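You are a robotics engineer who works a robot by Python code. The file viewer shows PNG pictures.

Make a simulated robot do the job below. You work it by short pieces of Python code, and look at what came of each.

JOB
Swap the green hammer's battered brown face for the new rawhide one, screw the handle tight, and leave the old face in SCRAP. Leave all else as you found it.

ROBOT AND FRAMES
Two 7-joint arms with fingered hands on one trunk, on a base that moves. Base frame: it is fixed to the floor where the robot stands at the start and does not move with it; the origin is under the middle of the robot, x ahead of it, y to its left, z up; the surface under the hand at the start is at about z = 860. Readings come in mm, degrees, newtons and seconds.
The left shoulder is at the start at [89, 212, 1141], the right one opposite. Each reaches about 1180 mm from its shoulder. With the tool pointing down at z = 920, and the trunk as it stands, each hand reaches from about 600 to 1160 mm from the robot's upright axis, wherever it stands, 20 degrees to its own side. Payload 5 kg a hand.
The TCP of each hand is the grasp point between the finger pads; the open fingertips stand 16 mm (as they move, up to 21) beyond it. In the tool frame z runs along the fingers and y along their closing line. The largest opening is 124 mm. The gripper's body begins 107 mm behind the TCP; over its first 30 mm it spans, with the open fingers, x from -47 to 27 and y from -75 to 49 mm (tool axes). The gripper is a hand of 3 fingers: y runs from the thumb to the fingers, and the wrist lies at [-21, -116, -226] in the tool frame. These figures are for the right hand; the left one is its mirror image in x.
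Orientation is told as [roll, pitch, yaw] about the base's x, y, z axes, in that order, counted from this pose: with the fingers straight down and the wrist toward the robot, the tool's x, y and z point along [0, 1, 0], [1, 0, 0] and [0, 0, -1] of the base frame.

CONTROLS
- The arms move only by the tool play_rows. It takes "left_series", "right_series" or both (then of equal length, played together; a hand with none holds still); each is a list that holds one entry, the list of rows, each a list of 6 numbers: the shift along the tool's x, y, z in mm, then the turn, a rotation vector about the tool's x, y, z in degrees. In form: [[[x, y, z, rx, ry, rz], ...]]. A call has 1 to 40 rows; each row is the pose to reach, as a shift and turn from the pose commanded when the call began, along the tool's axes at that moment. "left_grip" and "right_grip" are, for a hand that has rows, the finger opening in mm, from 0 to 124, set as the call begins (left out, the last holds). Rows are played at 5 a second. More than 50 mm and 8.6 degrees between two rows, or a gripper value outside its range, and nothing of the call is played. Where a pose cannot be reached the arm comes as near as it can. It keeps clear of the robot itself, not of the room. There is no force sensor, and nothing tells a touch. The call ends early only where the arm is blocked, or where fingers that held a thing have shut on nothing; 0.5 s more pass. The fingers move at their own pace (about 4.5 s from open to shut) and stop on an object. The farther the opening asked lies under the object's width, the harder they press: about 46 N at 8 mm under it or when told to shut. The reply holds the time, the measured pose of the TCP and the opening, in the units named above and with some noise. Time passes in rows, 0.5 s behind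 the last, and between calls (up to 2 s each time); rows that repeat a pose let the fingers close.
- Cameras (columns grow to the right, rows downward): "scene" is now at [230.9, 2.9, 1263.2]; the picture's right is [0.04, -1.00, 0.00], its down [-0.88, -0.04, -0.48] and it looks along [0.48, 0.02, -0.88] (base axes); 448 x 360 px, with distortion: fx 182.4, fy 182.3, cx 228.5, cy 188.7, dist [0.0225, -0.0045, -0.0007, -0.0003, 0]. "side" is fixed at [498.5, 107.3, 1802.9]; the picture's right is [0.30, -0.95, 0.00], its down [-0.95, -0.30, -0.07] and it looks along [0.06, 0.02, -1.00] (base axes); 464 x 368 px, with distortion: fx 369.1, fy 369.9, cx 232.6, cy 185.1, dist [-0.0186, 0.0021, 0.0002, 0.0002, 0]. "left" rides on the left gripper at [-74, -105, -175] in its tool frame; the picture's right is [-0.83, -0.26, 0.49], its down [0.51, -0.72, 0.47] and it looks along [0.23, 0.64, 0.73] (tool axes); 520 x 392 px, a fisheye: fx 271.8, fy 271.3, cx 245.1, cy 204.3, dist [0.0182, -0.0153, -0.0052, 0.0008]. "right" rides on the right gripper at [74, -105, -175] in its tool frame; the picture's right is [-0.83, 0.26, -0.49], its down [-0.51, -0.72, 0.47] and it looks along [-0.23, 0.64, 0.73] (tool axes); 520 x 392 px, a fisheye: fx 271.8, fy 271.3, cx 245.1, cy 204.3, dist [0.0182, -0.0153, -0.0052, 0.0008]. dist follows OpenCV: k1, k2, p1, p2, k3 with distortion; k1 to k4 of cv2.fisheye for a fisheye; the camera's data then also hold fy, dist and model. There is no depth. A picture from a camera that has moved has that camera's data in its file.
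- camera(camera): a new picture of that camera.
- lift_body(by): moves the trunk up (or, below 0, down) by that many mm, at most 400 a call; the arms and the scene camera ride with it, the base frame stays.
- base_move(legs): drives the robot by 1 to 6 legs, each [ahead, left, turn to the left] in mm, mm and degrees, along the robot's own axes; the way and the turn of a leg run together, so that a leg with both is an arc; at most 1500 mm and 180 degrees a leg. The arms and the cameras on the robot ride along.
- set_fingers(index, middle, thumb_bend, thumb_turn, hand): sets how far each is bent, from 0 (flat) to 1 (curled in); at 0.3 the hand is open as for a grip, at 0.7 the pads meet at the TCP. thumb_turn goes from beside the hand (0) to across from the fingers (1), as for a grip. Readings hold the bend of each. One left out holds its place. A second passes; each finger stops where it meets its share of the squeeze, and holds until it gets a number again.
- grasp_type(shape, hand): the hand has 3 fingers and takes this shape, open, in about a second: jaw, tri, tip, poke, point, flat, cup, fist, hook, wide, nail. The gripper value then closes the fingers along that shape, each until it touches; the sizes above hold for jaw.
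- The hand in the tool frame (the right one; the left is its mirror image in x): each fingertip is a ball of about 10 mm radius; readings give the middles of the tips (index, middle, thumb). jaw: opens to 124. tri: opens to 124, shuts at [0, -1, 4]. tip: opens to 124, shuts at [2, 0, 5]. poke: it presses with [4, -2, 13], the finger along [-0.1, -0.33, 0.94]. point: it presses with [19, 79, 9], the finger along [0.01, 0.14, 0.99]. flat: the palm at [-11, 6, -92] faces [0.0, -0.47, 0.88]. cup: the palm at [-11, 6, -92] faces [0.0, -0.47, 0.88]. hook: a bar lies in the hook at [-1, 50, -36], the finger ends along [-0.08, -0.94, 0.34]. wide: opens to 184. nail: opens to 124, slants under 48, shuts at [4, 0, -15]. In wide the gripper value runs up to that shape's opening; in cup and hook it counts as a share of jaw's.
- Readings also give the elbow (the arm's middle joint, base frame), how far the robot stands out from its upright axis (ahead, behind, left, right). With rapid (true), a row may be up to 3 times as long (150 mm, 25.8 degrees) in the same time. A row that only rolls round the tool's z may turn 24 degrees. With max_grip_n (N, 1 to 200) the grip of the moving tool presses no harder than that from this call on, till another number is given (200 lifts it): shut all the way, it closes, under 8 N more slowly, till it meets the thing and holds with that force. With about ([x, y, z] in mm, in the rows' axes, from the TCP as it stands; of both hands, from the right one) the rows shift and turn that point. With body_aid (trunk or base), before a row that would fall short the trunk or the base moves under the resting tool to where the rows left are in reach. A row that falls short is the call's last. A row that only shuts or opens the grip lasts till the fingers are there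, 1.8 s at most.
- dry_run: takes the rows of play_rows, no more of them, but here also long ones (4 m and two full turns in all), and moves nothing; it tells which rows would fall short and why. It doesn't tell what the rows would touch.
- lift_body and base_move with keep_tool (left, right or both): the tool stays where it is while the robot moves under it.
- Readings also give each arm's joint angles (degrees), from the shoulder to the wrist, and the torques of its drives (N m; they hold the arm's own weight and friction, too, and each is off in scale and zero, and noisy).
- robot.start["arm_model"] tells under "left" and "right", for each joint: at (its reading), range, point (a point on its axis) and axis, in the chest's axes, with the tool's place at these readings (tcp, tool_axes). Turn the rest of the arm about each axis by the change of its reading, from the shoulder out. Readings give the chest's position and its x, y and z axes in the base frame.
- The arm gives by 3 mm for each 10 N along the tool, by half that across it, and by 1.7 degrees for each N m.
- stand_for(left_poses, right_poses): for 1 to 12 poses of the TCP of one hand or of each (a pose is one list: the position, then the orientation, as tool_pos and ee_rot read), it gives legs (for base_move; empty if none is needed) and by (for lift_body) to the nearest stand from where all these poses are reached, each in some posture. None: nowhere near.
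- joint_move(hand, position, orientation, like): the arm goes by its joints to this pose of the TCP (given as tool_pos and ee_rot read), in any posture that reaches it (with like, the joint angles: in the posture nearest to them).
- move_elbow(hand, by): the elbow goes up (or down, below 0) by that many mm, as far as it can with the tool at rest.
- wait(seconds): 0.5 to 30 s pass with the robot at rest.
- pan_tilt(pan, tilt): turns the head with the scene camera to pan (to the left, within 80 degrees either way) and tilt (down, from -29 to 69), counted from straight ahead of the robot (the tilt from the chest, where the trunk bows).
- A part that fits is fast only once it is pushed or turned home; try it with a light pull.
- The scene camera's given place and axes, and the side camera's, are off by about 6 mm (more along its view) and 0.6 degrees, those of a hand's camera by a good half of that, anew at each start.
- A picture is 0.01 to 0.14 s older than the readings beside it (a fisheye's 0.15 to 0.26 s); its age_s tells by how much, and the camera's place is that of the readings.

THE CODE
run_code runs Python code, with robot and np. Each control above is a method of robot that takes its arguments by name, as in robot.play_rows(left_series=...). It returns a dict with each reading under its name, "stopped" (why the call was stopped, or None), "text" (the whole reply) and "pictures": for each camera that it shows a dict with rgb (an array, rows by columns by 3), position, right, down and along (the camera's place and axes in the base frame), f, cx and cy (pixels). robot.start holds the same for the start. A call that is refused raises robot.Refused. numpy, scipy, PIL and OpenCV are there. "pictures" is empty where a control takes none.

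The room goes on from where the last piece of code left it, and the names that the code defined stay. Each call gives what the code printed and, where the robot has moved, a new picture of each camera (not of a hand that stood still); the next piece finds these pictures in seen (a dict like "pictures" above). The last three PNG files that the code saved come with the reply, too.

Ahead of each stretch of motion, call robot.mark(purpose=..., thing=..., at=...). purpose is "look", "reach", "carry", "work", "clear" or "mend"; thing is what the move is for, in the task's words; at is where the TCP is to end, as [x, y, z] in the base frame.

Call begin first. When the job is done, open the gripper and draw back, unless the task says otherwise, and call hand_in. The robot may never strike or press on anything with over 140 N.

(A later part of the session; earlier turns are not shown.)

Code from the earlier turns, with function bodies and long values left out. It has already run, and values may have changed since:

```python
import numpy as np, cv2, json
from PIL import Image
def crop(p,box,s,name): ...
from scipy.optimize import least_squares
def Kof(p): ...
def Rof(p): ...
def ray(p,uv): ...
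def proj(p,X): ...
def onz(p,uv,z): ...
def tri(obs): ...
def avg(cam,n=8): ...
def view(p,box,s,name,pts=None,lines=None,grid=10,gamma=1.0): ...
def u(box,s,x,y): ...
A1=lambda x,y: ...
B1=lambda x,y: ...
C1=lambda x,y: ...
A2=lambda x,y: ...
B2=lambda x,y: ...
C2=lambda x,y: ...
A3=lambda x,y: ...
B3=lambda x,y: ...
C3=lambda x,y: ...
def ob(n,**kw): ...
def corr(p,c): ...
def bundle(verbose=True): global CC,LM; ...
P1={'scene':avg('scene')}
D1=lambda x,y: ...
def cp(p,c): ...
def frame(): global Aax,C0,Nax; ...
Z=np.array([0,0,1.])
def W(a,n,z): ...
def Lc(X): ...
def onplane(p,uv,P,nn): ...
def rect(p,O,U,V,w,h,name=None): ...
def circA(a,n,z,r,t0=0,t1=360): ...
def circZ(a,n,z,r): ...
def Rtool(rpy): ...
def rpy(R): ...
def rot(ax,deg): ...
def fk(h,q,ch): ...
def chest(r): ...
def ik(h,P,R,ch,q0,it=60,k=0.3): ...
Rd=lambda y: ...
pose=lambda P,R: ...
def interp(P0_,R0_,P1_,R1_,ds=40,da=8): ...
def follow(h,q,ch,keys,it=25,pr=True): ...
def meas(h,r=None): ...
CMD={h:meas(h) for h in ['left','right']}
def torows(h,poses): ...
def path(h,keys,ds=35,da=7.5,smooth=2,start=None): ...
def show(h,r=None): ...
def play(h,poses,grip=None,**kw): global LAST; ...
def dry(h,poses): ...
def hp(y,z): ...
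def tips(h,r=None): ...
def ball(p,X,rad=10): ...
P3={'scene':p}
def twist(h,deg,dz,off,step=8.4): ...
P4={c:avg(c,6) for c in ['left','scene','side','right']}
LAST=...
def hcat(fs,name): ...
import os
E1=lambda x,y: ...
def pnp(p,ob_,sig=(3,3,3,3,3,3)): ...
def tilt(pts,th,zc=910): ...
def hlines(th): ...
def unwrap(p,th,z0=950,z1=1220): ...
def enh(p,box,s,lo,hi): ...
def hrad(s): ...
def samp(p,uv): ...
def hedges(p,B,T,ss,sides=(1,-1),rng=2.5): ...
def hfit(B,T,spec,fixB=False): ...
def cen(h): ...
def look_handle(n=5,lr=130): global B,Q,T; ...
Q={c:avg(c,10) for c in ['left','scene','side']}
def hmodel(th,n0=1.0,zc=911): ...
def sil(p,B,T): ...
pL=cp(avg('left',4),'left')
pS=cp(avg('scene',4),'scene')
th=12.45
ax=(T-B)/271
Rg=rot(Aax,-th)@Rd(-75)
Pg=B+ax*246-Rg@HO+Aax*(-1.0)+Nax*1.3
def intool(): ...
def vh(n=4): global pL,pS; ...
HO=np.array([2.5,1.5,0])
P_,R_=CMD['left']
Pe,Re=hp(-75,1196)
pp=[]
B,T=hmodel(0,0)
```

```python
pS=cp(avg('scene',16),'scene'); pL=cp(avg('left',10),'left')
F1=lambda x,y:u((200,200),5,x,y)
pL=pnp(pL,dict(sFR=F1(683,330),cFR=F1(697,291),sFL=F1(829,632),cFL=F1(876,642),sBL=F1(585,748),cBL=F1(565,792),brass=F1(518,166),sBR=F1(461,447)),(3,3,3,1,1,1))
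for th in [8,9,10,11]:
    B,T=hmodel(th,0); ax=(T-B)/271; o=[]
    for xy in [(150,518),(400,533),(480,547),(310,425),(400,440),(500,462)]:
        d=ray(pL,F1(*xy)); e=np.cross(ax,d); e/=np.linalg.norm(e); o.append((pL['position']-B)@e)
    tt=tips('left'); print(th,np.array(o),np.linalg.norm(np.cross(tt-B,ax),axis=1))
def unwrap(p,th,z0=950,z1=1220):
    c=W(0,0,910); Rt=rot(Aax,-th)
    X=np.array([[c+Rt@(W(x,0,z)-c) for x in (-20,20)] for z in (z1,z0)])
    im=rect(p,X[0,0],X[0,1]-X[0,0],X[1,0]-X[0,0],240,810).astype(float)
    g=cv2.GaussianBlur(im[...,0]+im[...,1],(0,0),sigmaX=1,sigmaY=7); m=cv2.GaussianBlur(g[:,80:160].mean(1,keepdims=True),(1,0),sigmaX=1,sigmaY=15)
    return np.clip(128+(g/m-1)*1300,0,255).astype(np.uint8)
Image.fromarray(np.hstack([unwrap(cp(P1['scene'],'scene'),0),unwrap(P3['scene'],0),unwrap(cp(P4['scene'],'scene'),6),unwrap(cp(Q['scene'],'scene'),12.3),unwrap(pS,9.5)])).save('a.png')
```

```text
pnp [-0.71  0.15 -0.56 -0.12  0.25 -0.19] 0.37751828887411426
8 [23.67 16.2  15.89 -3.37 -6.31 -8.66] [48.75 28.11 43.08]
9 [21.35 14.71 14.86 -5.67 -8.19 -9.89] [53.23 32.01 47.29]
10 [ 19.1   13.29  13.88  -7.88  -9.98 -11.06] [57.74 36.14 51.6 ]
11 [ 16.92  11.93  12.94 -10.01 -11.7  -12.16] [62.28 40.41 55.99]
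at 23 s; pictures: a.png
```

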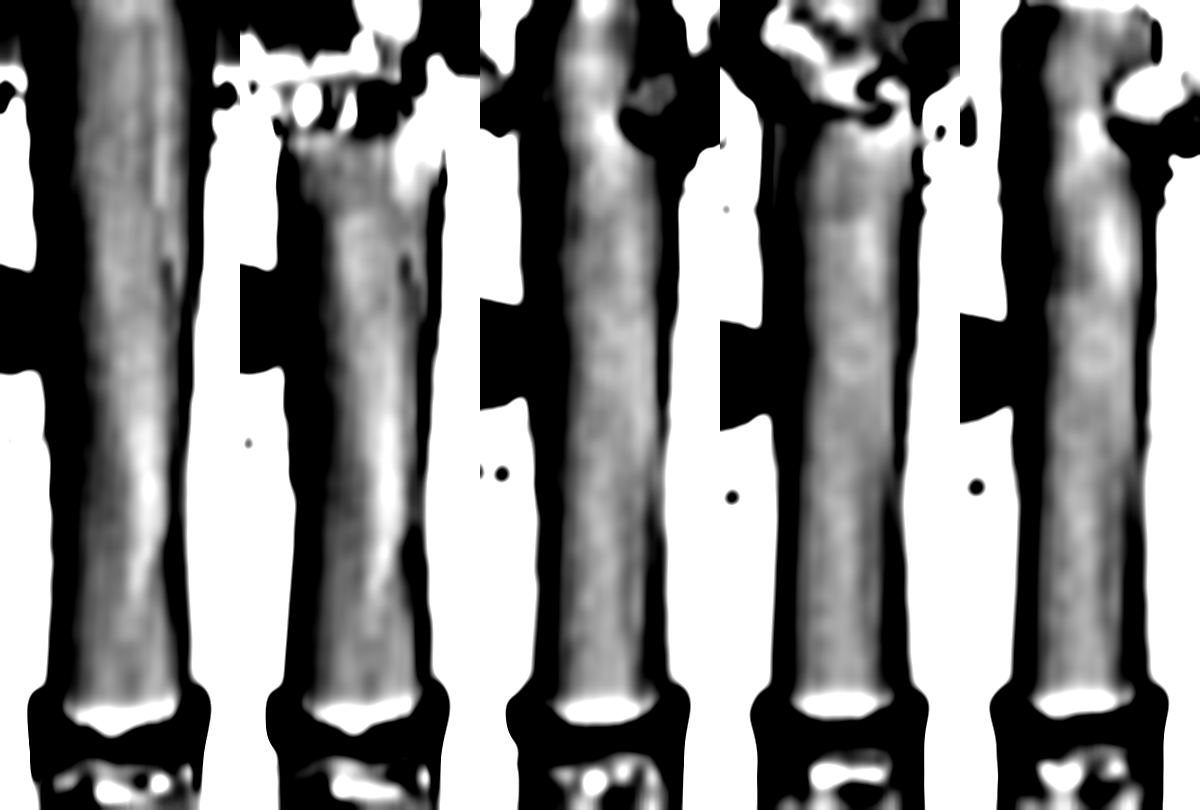

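```python
def Rside(phi):
    z=rot(Z,phi-37)@np.array([1.,0,0]); x=-Z; return np.array([x,np.cross(z,x),z]).T
HS=np.array([0,10,-68.])
def sp(phi,z=1180,hs=None): R=Rside(phi); return (W(0,0,z)-R@(HS if hs is None else hs),R)
ch=chest(LAST)
for dx,dy in [(0,0),(-150,0),(-150,-80),(-250,0)]:
    c2=(ch[0]+[dx,dy,0],ch[1]); print('----',dx,dy)
    o=follow('left',LAST['left_joint angles'],c2,[(y,*sp(y)) for y in range(-115,86,20)],pr=False)
    for nm,q,e,m,pts in o: print(nm,np.round(q),'%.1f %.0f'%(e,m),'elb',np.round(Lc(pts[3])),'wr',np.round(Lc(pts[5])))
dry('left',[sp(y) for y in range(-115,30,15)])
```

```text
---- 0 0
-115 [ 72.  43. -18. 119. 145. -76.  43.] 0.0 18 elb [-436.  -74.  879.] wr [-157.  127. 1159.]
-95 [ 63.  43.  -7. 129. 128. -63.  54.] 0.0 15 elb [-451. -114.  848.] wr [-191.   65. 1159.]
-75 [ 58.  49.  -5. 138. 108. -46.  69.] 0.0 6 elb [-500. -148.  864.] wr [-202.   -4. 1159.]
-55 [ 56.  55.  -7. 144.  69. -38. 104.] 45.4 0 elb [-534. -161.  895.] wr [-195.  -46. 1155.]
-35 [ 56.  43.  -8. 144.  37. -61. 123.] 142.2 0 elb [-463. -150.  826.] wr [-165.  -46. 1137.]
-15 [ 61.  31. -19. 144.   8. -85. 125.] 183.5 0 elb [-361. -123.  782.] wr [ -83.  -64. 1122.]
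5 [  65.   14.  -31.  144.  -24. -102.  114.] 171.0 0 elb [-221. -111.  755.] wr [  14. -114. 1130.]
25 [ 60.  -5. -34. 144. -57. -97. 100.] 101.2 0 elb [ -72. -184.  727.] wr [  71. -166. 1146.]
45 [ 61. -11. -36. 141. -81. -96. 102.] 16.3 0 elb [ -26. -199.  736.] wr [ 104. -173. 1159.]
65 [  63.  -13.  -35.  131.  -99. -100.  106.] 0.0 8 elb [  -3. -192.  750.] wr [ 157. -127. 1159.]
85 [  66.  -15.  -30.  122. -115. -104.  109.] 0.0 8 elb [  16. -179.  768.] wr [ 191.  -65. 1159.]
---- -150 0
-115 [ 85.  35. -25.  95. 142. -86.  37.] 0.0 21 elb [-397. -152.  912.] wr [-157.  127. 1159.]
-95 [ 77.  35. -16. 106. 126. -71.  46.] 0.0 30 elb [-416. -187.  872.] wr [-191.   65. 1159.]
-75 [ 72.  40. -15. 117. 108. -54.  59.] 0.0 27 elb [-457. -216.  865.] wr [-202.   -4. 1159.]
-55 [ 70.  46. -19. 127.  77. -39.  88.] 0.0 17 elb [-500. -231.  886.] wr [-188.  -73. 1159.]
-35 [ 68.  38. -18. 135.  39. -53. 113.] 0.0 9 elb [-446. -230.  842.] wr [-152. -132. 1159.]
-15 [ 68.  26. -20. 139.  11. -72. 119.] 0.0 5 elb [-351. -224.  798.] wr [ -97. -176. 1159.]
5 [ 69.  14. -25. 138. -17. -86. 118.] 0.0 5 elb [-256. -227.  778.] wr [ -31. -199. 1159.]
25 [ 69.   3. -28. 132. -44. -91. 114.] 0.0 9 elb [-162. -248.  767.] wr [  39. -198. 1159.]
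45 [ 69.  -6. -28. 123. -69. -93. 115.] 0.0 16 elb [ -89. -270.  772.] wr [ 104. -173. 1159.]
65 [ 72. -11. -26. 112. -88. -98. 119.] 0.0 12 elb [ -46. -270.  792.] wr [ 157. -127. 1159.]
85 [  75.  -15.  -22.  101. -106. -105.  122.] 0.0 8 elb [ -13. -264.  818.] wr [ 191.  -65. 1159.]
---- -150 -80
-115 [ 83.  39. -21.  92. 146. -93.  36.] 0.0 18 elb [-359. -187.  920.] wr [-157.  127. 1159.]
-95 [ 74.  39.  -9. 103. 131. -78.  44.] 0.0 26 elb [-369. -224.  874.] wr [-191.   65. 1159.]
-75 [ 67.  41.  -5. 114. 115. -62.  54.] 0.0 30 elb [-398. -260.  855.] wr [-202.   -4. 1159.]
-55 [ 63.  47.  -6. 124.  91. -45.  74.] 0.0 20 elb [-444. -288.  868.] wr [-188.  -73. 1159.]
-35 [ 62.  45.  -8. 133.  52. -47. 106.] 0.0 11 elb [-432. -291.  854.] wr [-152. -132. 1159.]
-15 [ 63.  33. -10. 139.  21. -66. 117.] 0.0 5 elb [-346. -274.  805.] wr [ -97. -176. 1159.]
5 [ 66.  22. -16. 139.  -6. -82. 118.] 0.0 4 elb [-252. -260.  779.] wr [ -31. -199. 1159.]
25 [ 68.  11. -20. 135. -34. -90. 115.] 0.0 6 elb [-155. -262.  765.] wr [  39. -198. 1159.]
45 [ 68.  -0. -21. 127. -61. -91. 113.] 0.0 12 elb [ -64. -280.  763.] wr [ 104. -173. 1159.]
65 [ 70.  -7. -20. 117. -83. -94. 116.] 0.0 16 elb [  -8. -284.  779.] wr [ 157. -127. 1159.]
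85 [  74.  -11.  -16.  106. -101.  -99.  121.] 0.0 12 elb [  28. -275.  804.] wr [ 191.  -65. 1159.]
---- -250 0
-115 [ 94.  29. -30.  75. 140. -94.  30.] 0.0 21 elb [-365. -208.  956.] wr [-157.  127. 1159.]
-95 [ 86.  31. -21.  88. 126. -77.  39.] 0.0 29 elb [-392. -239.  908.] wr [-191.   65. 1159.]
-75 [ 80.  34. -19. 101. 110. -58.  51.] 0.0 43 elb [-429. -268.  885.] wr [-202.   -4. 1159.]
-55 [ 78.  41. -24. 112.  84. -40.  76.] 0.0 32 elb [-475. -284.  896.] wr [-188.  -73. 1159.]
-35 [ 76.  36. -23. 120.  42. -46. 107.] 0.0 24 elb [-444. -289.  865.] wr [-152. -132. 1159.]
-15 [ 73.  24. -21. 125.  12. -63. 117.] 0.0 19 elb [-355. -294.  818.] wr [ -97. -176. 1159.]
5 [ 73.  13. -23. 124. -15. -75. 119.] 0.0 19 elb [-264. -303.  796.] wr [ -31. -199. 1159.]
25 [ 74.   3. -25. 118. -41. -83. 120.] 0.0 22 elb [-185. -314.  794.] wr [  39. -198. 1159.]
45 [ 76.  -4. -26. 109. -63. -90. 123.] 0.0 19 elb [-123. -321.  808.] wr [ 104. -173. 1159.]
65 [ 79. -10. -23.  97. -83. -97. 128.] 0.0 13 elb [ -73. -321.  834.] wr [ 157. -127. 1159.]
85 [  84.  -15.  -17.   84. -100. -105.  132.] 0.0 8 elb [ -31. -317.  869.] wr [ 191.  -65. 1159.]
10 left hand would fall short: row 5, 6, 7, 8, 9, 10 (row 5: joint 4 at its end (1 is at the shoulder); short by 8.0 mm and 8.0 degrees; the last pose is in reach with the trunk moved by 200.0 mm; with body_aid the robot looks for a place from which the rows are in reach)
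left fingertips at the last pose, as now bent (base frame): [[599.0, 117.0, 1189.0], [599.0, 117.0, 1166.0], [586.0, 81.0, 1181.0]]
at 23 s; pictures: scene, side
```

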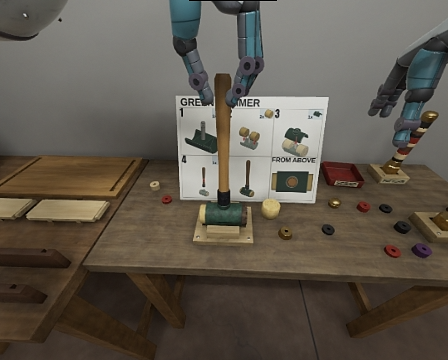

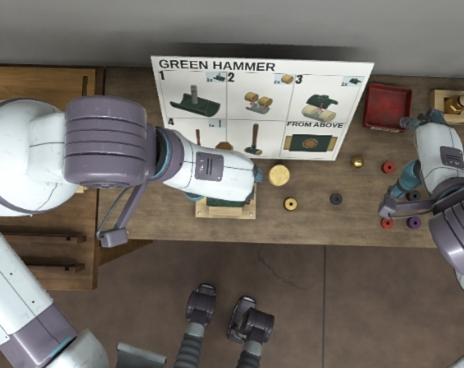

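```python
r=play('left',[CMD['left']],grip=50)
B,T=hmodel(11.6,0.5); vh(8)
B,T=hfit(B,T,[(pS,np.arange(45,255,6),(1,-1)),(pL,np.arange(45,110,6),(1,-1))],fixB=True)
print(np.degrees(np.arcsin((T-B)@Nax/271)))
```

```text
left t 24.2 stop None loc [  -1.81    1.53 1194.2 ] rpy [-1.0, 0.0, -75.0] d [-0.13 -0.48  0.2 ] drot [-0.1  -0.03 -0.  ] w 49.4
   tips [[-9.3, 35.7, 5.1], [14.2, 34.0, 5.0], [0.4, -36.2, 2.8]] q [130.5, 57.4, -58.8, 120.8, 118.0, -82.1, -3.1] tq [30.43, -2.86, 13.04, -5.92, 0.42, 1.29, 0.11] chest [72.5, 0.4, 1148.4]
B [  0.05   8.33 949.2 ] T [  -0.25   56.67 1214.67] dr -0.48 n 85 mad 0.42
10.27604876922069
at 24 s; pictures: scene, left, side, c.png, a.png
```

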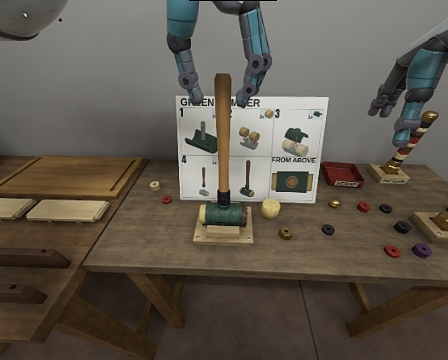

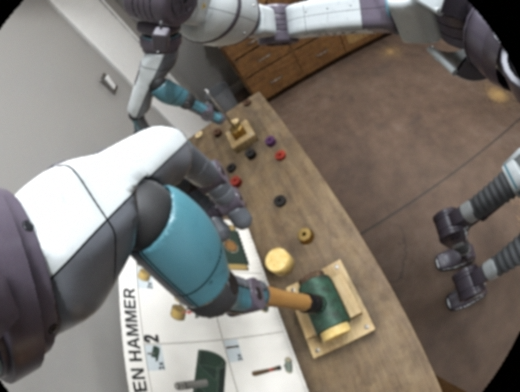

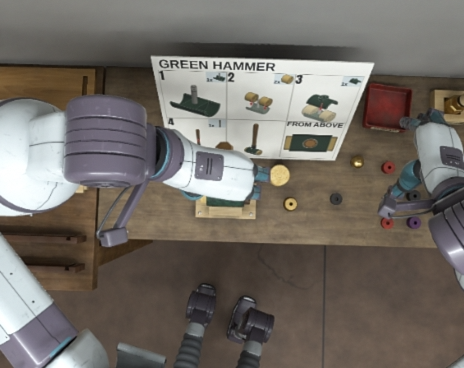

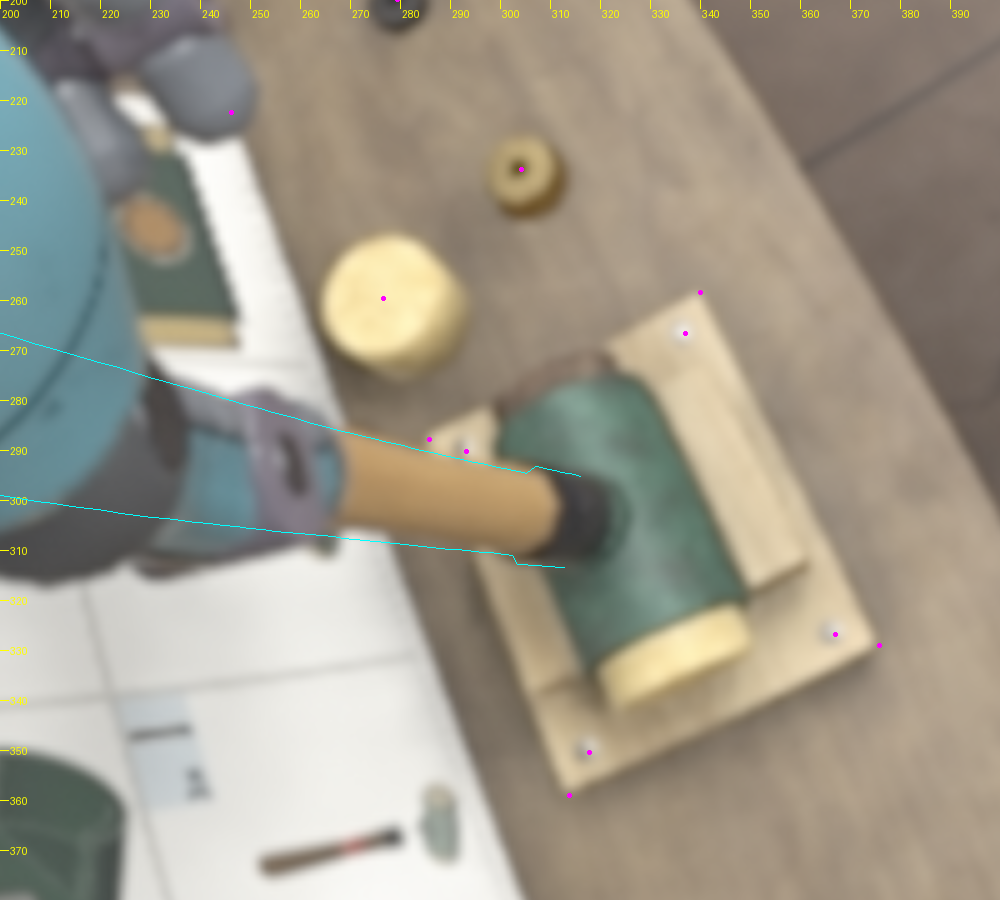

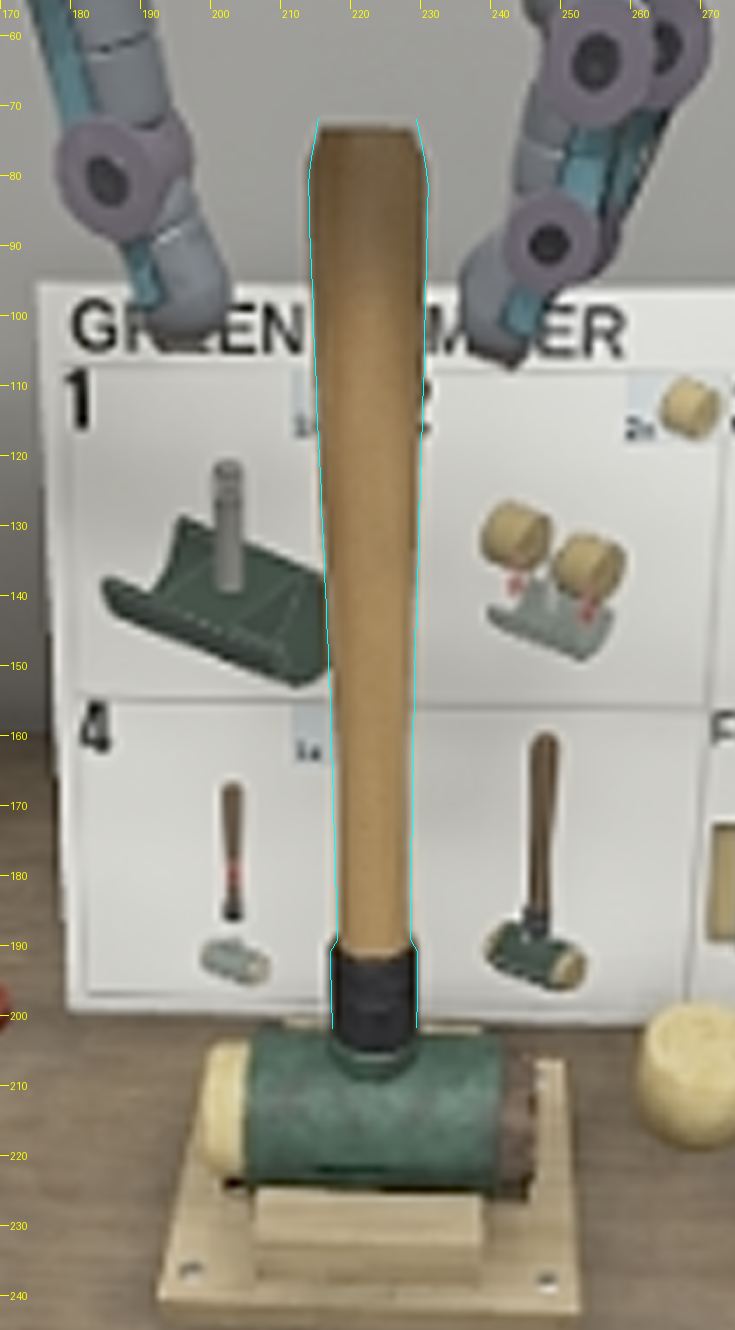

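```python
th=11.1; B,T=hmodel(th,0); ax=(T-B)/271
HO=np.array([2.3,1.5,0])
def tp(y,th,s=246):
    B,T=hmodel(th,0); ax=(T-B)/271; R=rot(Aax,-th)@Rd(y); return (B+ax*s-R@HO,R)
pp=path('left',[tp(-60,th)+(14,),tp(15.5,th)],smooth=1)
dry('left',pp)
robot.mark(purpose="mend",thing="green hammer's handle",at=[float(v) for v in pp[-1][0]])
r=play('left',pp); r_free=r
intool(); vh(6)
view(pL,(200,150,440,392),5,'c.png',lines=sil(pL,B,T),pts=list(LM.values()),gamma=.7)
```

```text
15 every row is in reach
left fingertips at the last pose, as now bent (base frame): [[613.0, 142.0, 1180.0], [606.0, 165.0, 1180.0], [544.0, 133.0, 1196.0]]
left t 27.6 stop None loc [   2.62   53.02 1192.8 ] rpy [-0.2, 11.1, 15.4] d [ 0.32 -0.37  1.84] drot [-0.19 -0.05 -0.06] w 49.5
   tips [[-9.3, 35.7, 5.1], [15.3, 35.6, 5.6], [0.4, -36.2, 2.8]] q [147.6, 48.8, -76.7, 121.3, 94.0, -107.3, 86.6] tq [32.27, -5.73, 12.91, -7.86, -0.87, 0.26, 0.08] chest [72.5, 0.1, 1148.5]
handle in tool [ 2.62  2.22 -0.01] axis in tool [ -0.18  -0.   -57.3 ] s 247.73631115098374
at 28 s; pictures: scene, left, side, a.png, c.png
```

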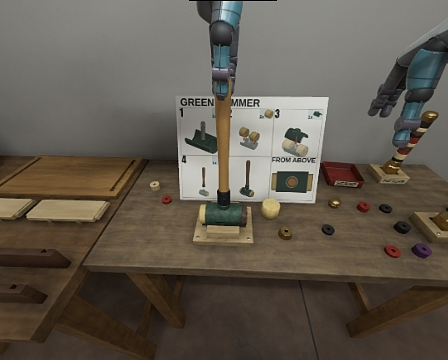

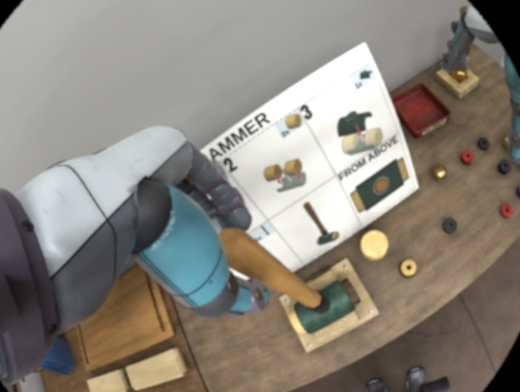

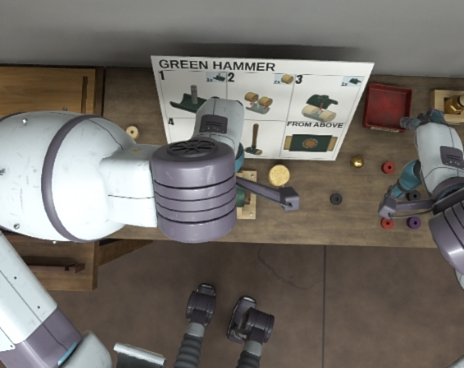

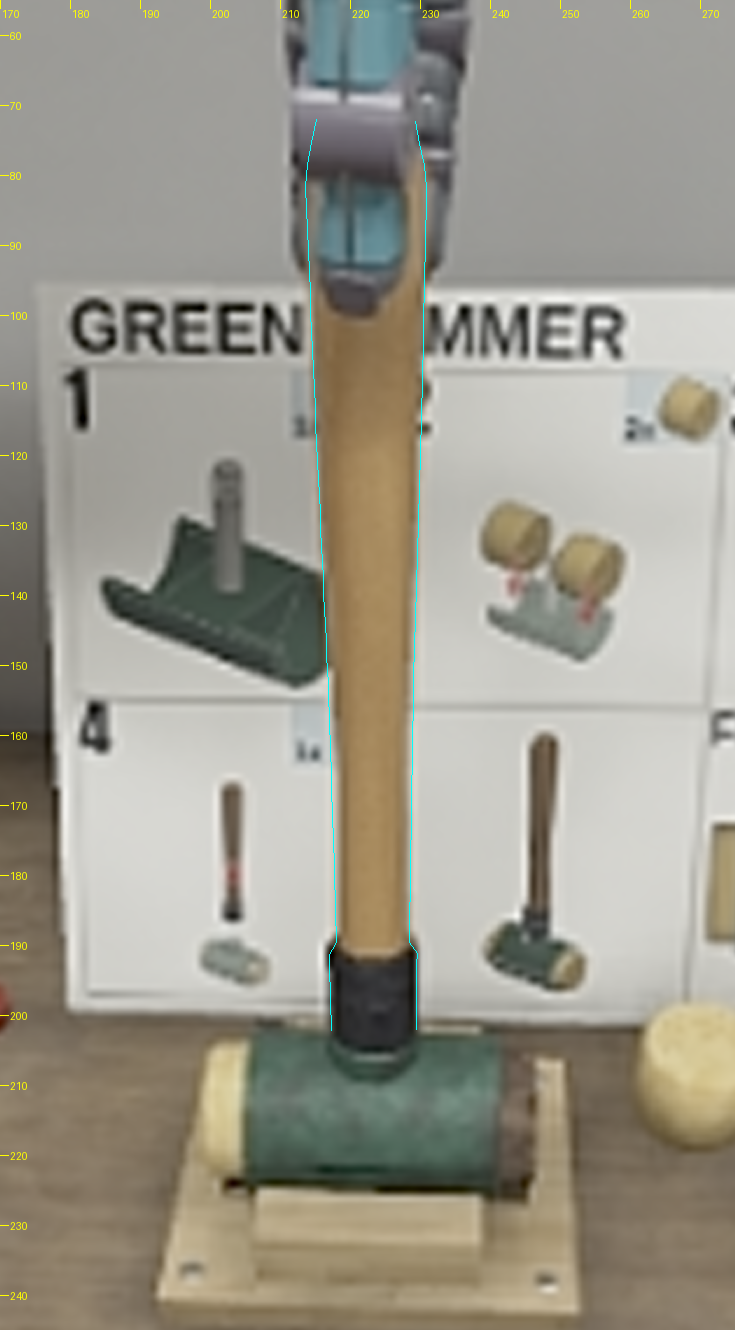

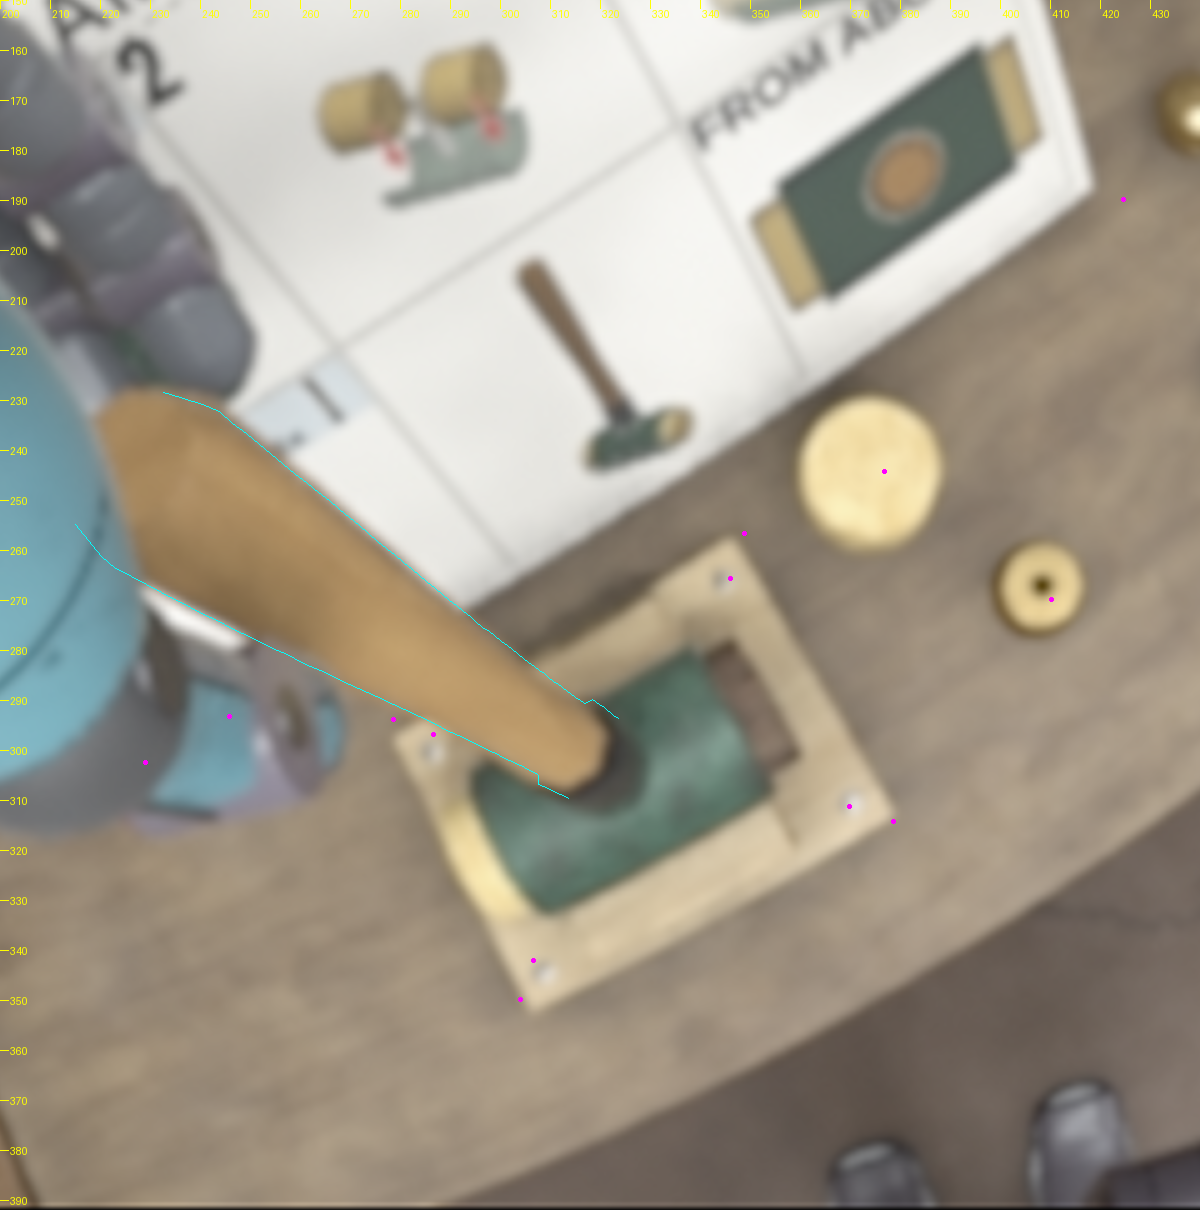

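```python
def force(h,r1,r0):
    p,R,pts,axs=fk(h,r1[h+'_joint angles'],chest(r1))
    J=np.cross(axs,(p-pts)/1000); dt=np.array(r1[h+'_joint torques'])-np.array(r0[h+'_joint torques'])
    w=1/np.array([1.2,1,.8,.8,.15,.15,.08])
    A=np.c_[J,axs@R[:,2]]
    x=np.linalg.lstsq(A*w[:,None],dt*w,rcond=None)[0]
    print('dtq',dt,'F(a,n,z) by hand',np.array([x[:3]@Aax,x[:3]@Nax,x[2]]),'Mz(tool) %.2f'%x[3])
r1=play('left',[CMD['left']],grip=19,max_grip_n=14); print(cen('left')); force('left',r1,r_free)
G1=avg('left',4)
r2=play('left',path('left',[tp(15.5,9.1)],ds=4)); print(cen('left')); force('left',r2,r1)
B,T=hmodel(9.1,0); intool(); vh(6)
view(pL,(200,150,440,392),5,'c.png',lines=sil(pL,B,T),pts=list(LM.values()),gamma=.7)
```

```text
left t 29.0 stop None loc [   1.34   53.27 1191.1 ] rpy [-0.2, 11.0, 15.4] d [-0.96 -0.12  0.14] drot [-0.16 -0.15 -0.06] w 27.8
   tips [[-8.7, 23.3, 5.0], [15.6, 21.0, 4.0], [0.0, -22.0, 3.3]] q [147.6, 48.8, -76.6, 121.3, 94.0, -107.3, 86.5] tq [31.94, -5.58, 13.08, -7.15, -0.79, 0.29, 0.08] chest [72.8, -0.1, 1150.4]
(array([1.52, 1.78]), np.float64(23.826334285550402))
dtq [-0.33  0.15  0.17  0.71  0.08  0.03  0.  ] F(a,n,z) by hand [ 0.13 -0.35 -0.26] Mz(tool) -0.00
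left t 29.9 stop None loc [   3.04   44.08 1194.  ] rpy [-0.1, 9.2, 15.6] d [0.75 0.49 1.35] drot [-0.12  0.07  0.12] w 25.2
   tips [[-8.4, 24.5, 4.8], [15.6, 21.0, 4.0], [-0.2, -19.7, 2.8]] q [148.2, 48.7, -76.2, 123.2, 93.4, -107.8, 88.3] tq [31.3, -7.01, 13.13, -6.6, -0.05, 0.46, 0.11] chest [72.9, 0.1, 1150.4]
(array([0.77, 3.34]), np.float64(23.060871480513356))
dtq [-0.64 -1.43  0.05  0.55  0.74  0.17  0.03] F(a,n,z) by hand [ 0.97 -2.91 -0.82] Mz(tool) -0.07
handle in tool [ 3.04  1.24 -0.01] axis in tool [ -0.12  -0.1  -57.3 ] s 247.4102781055255
at 30 s; pictures: scene, left, side, a.png, c.png
```

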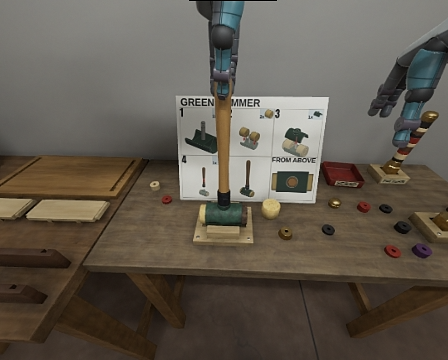

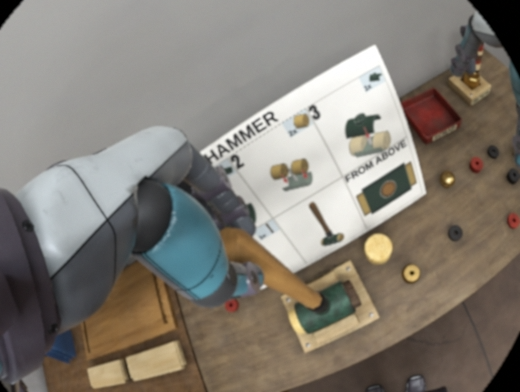

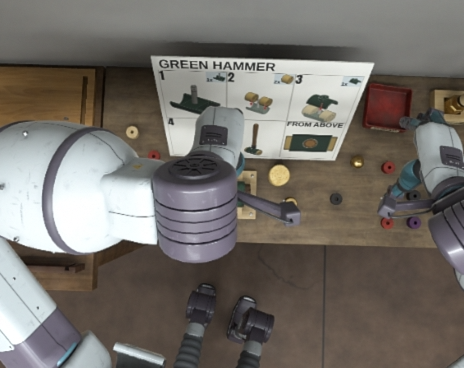

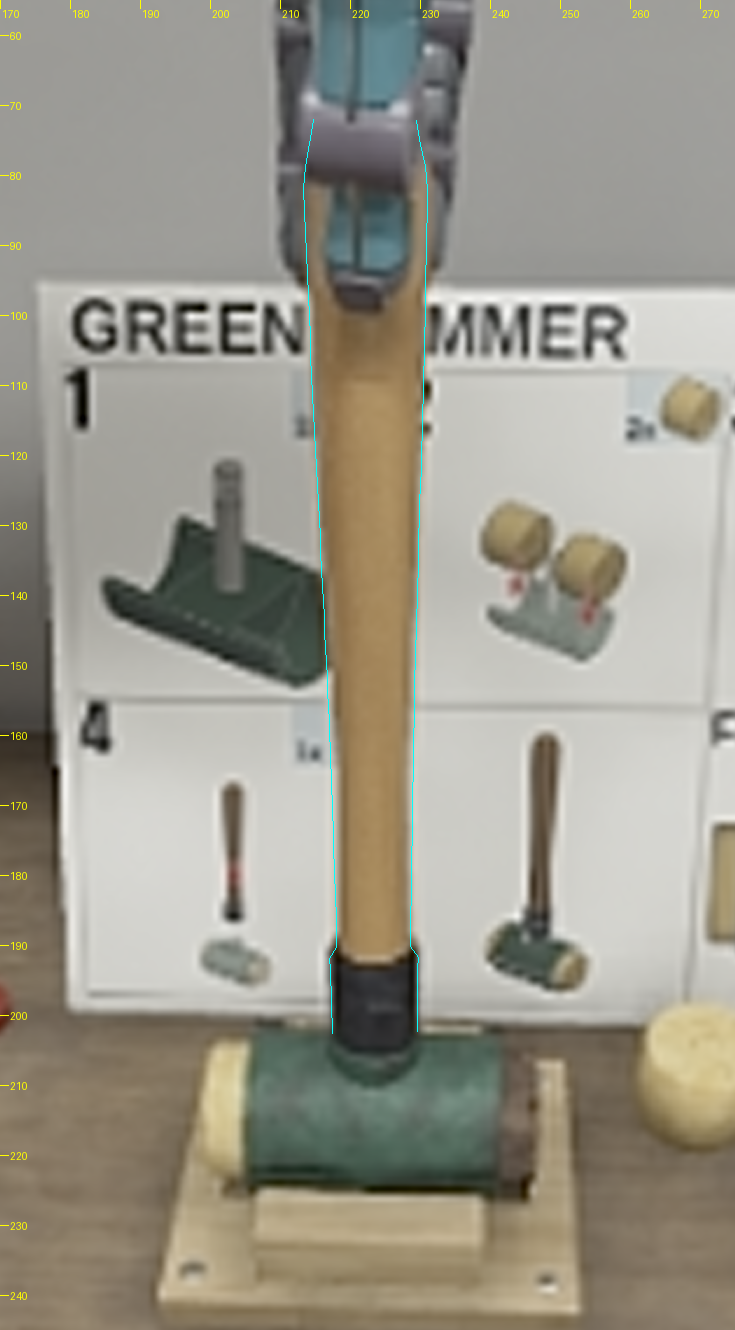

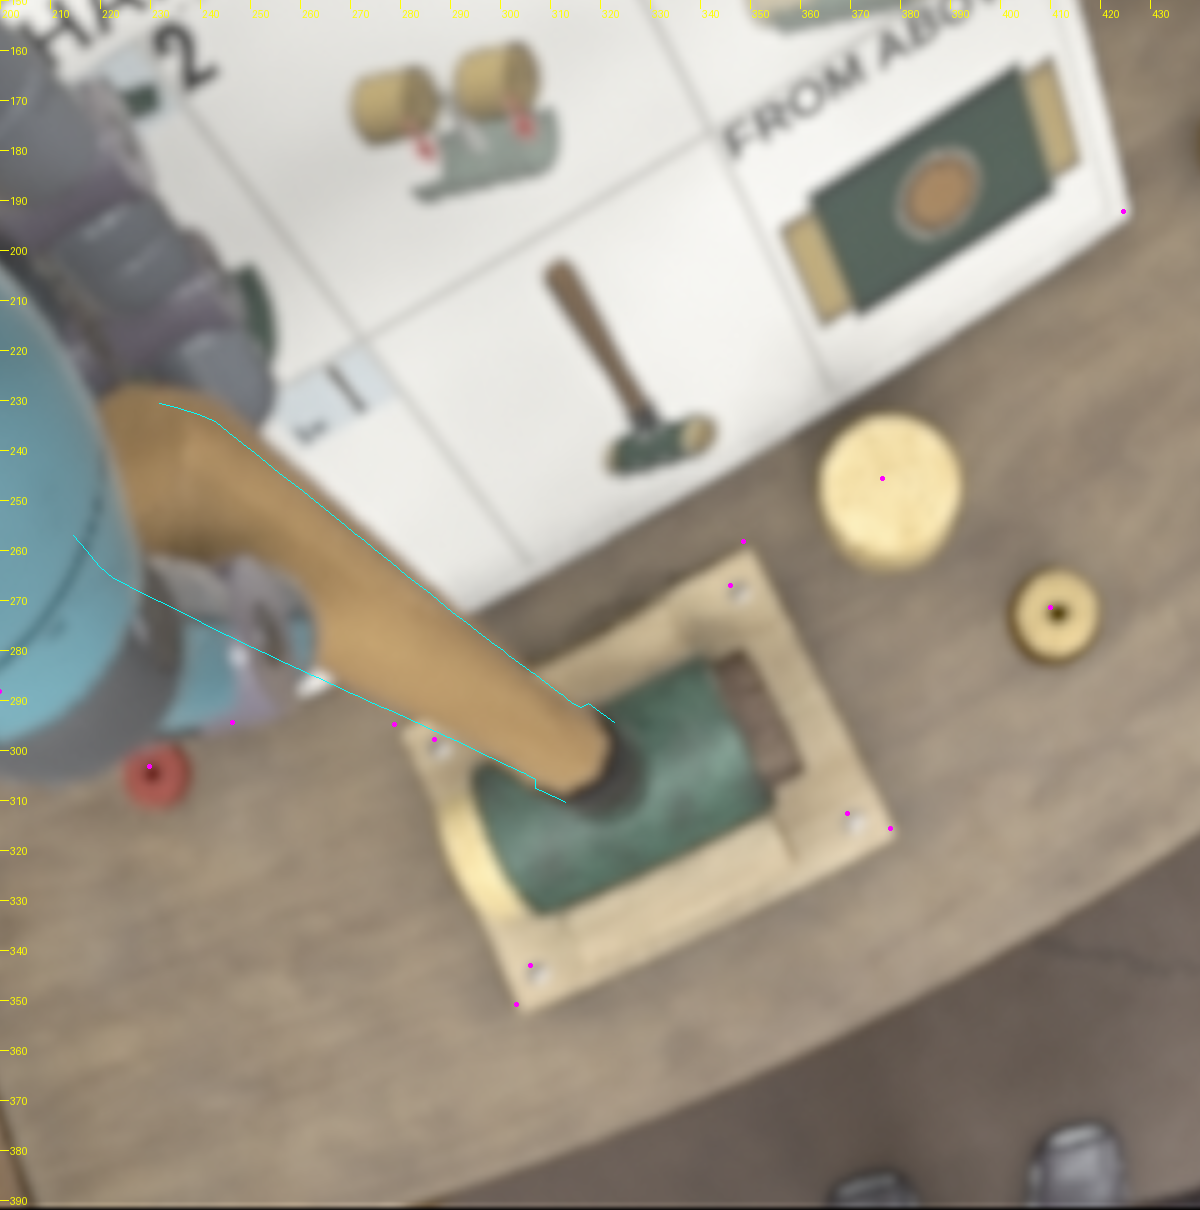

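```python
Pe,Re=tp(15.5,0); Pe=Pe-Nax*1.8
robot.mark(purpose="mend",thing="green hammer's handle",at=[float(v) for v in Pe])
r3=play('left',path('left',[tp(15.5,6),tp(15.5,3),(Pe,Re)],ds=8,smooth=1)); print(cen('left')); force('left',r3,r1)
B,T=hmodel(0,0); intool(); vh(6)
view(pL,(200,150,440,392),5,'c.png',lines=sil(pL,B,T),pts=list(LM.values()),gamma=.7)
```

```text
left t 31.8 stop None loc [   1.42   -3.31 1198.3 ] rpy [0.1, -0.2, 15.5] d [-0.88 -0.01  2.3 ] drot [ 0.15 -0.17  0.  ] w 25.9
   tips [[-8.6, 22.5, 5.5], [15.6, 21.0, 4.0], [0.1, -21.0, 3.8]] q [152.2, 48.2, -75.3, 132.7, 91.5, -109.3, 96.3] tq [26.7, -7.21, 9.88, -8.6, -0.3, 0.15, -0.07] chest [71.7, 0.3, 1149.7]
(array([2.28, 2.06]), np.float64(23.15862421226361))
dtq [-5.24 -1.63 -3.2  -1.45  0.49 -0.14 -0.15] F(a,n,z) by hand [-0.01  2.75 -8.32] Mz(tool) 0.09
handle in tool [1.42 3.31 0.01] axis in tool [  0.1   0.2 -57.3] s 248.29999999999995
at 32 s; pictures: scene, left, side, a.png, c.png
```

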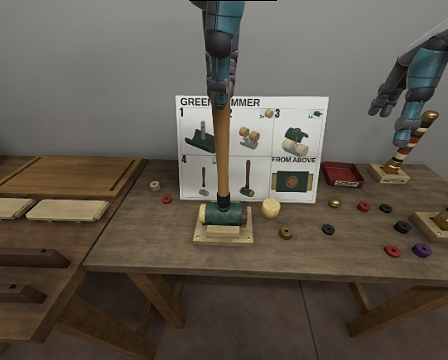

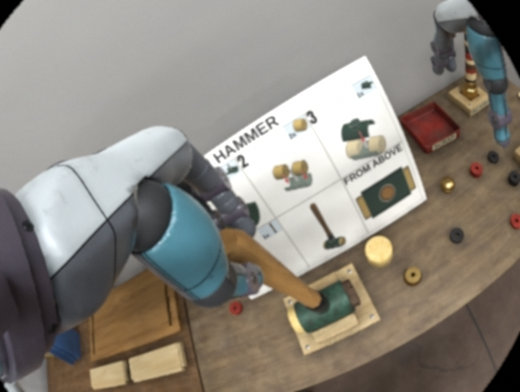

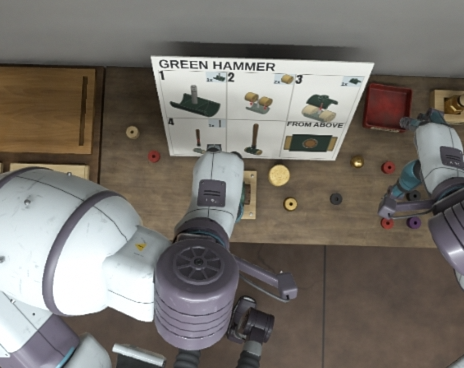

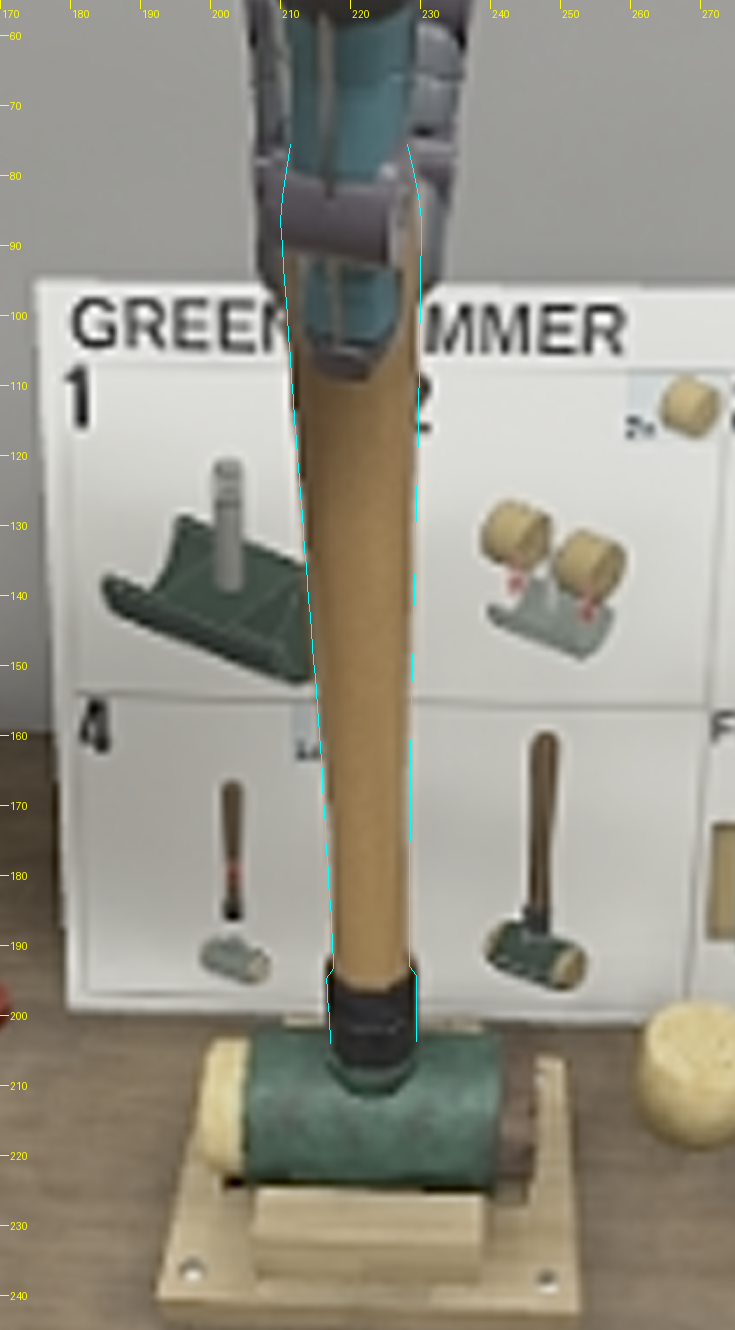

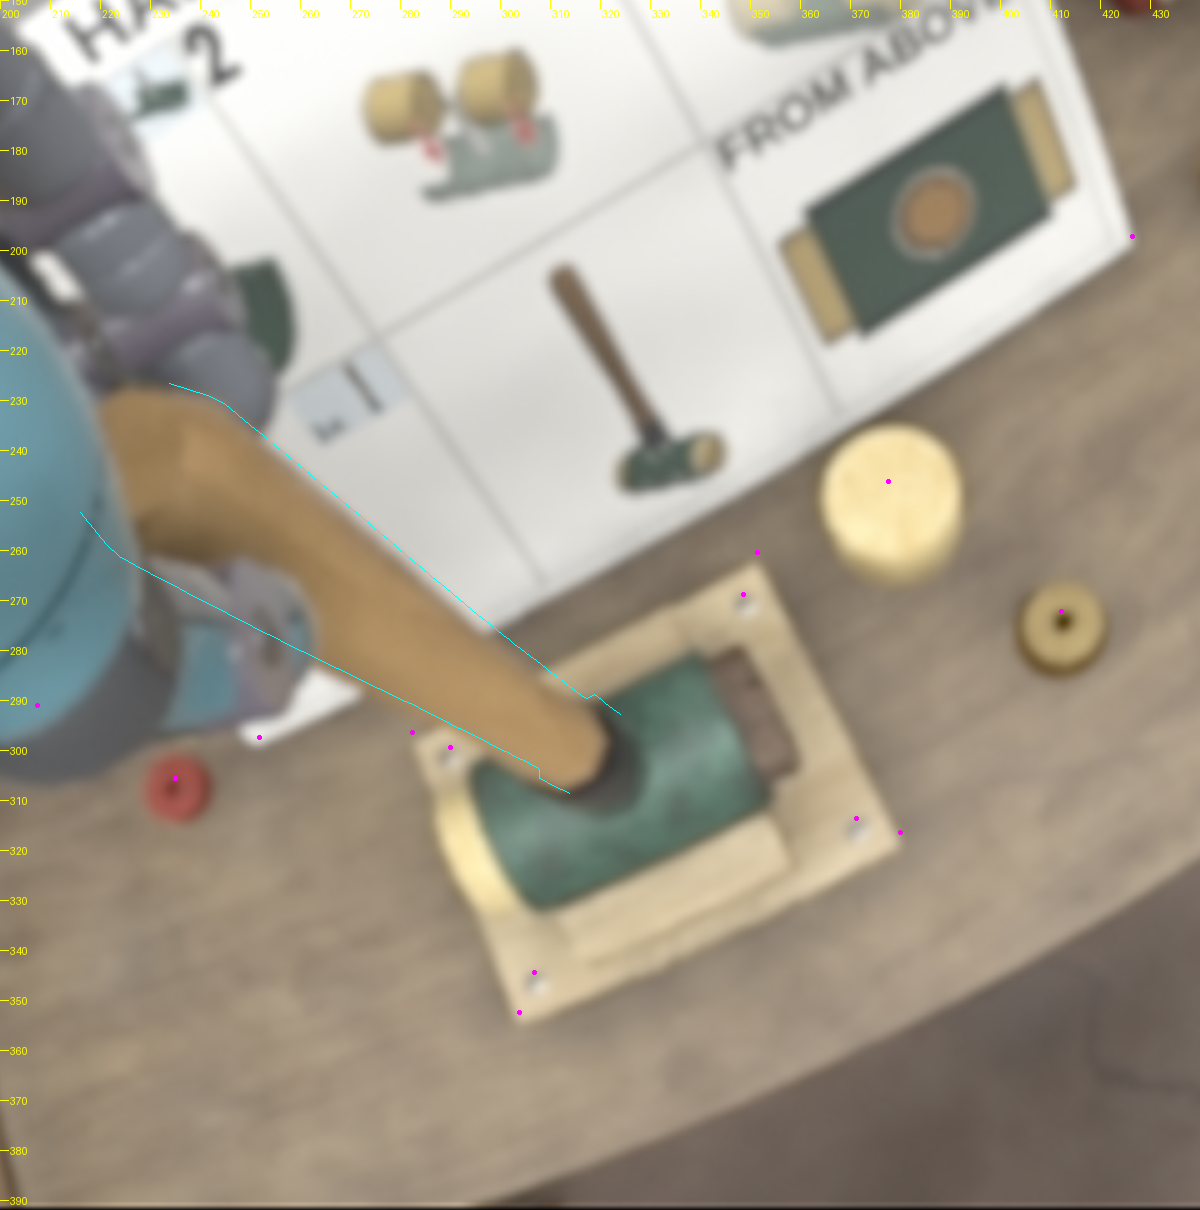

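```python
G1=avg('left',8); Gs1=avg('scene',8)
P_,R_=CMD['left']
robot.mark(purpose="work",thing="green hammer's handle",at=[float(v) for v in P_+4*Z])
r4=play('left',[(P_+2*Z,R_),(P_+4*Z,R_)]); print(cen('left')); force('left',r4,r3)
G2=avg('left',8); Gs2=avg('scene',8)
def shift(a,b,box):
    x0,y0,x1,y1=box
    def f(d):
        ys,xs=np.mgrid[y0:y1,x0:x1]; uv=np.c_[xs.ravel(),ys.ravel()].astype(float)
        A=samp(a,uv); Bq=samp(b,uv+d); return (A/A.mean()-Bq/Bq.mean()).ravel()
    return least_squares(f,np.zeros(2)+.1,diff_step=None,loss='soft_l1',f_scale=.05).x
print('top',shift(G1,G2,(222,222,240,238)),'head',shift(G1,G2,(340,280,358,305)),'plate',shift(G1,G2,(362,308,385,325)))
print('scene ferrule',shift(Gs1,Gs2,(217,191,229,200)),'plate',shift(Gs1,Gs2,(190,230,205,245)),'face',shift(Gs1,Gs2,(198,201,207,210)))
def pair(a,b,box,s,name,gamma=.7):
    ims=[]
    for p in (a,b): view(p,box,s,'t.png',gamma=gamma); ims.append(np.array(Image.open('t.png')))
    os.remove('t.png'); Image.fromarray(np.hstack(ims)).save(name)
pair(G1,G2,(200,200,290,300),8,'a.png')
```

```text
left t 32.7 stop None loc [   1.55   -2.82 1199.  ] rpy [0.0, 0.0, 15.5] d [-0.75  0.48 -1.  ] drot [ 0. -0. -0.] w 25.5
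   tips [[-8.6, 22.5, 5.5], [15.6, 21.0, 4.0], [-0.9, -22.7, 3.4]] q [152.2, 48.2, -75.2, 132.5, 91.7, -109.4, 96.2] tq [30.09, -6.64, 12.91, -10.58, -1.59, 0.1, 0.19] chest [72.2, 0.2, 1149.7]
(array([2.22, 1.09]), np.float64(23.99088344985962))
dtq [ 3.39  0.57  3.03 -1.98 -1.29 -0.05  0.26] F(a,n,z) by hand [0.23 1.34 8.17] Mz(tool) -0.15
top [0.23 1.04] head [-0.37 -1.31] plate [-0.3  -1.38]
scene ferrule [-0.01  0.08] plate [-0.04  0.05] face [-0.12  0.02]
at 33 s; pictures: scene, side, a.png
```

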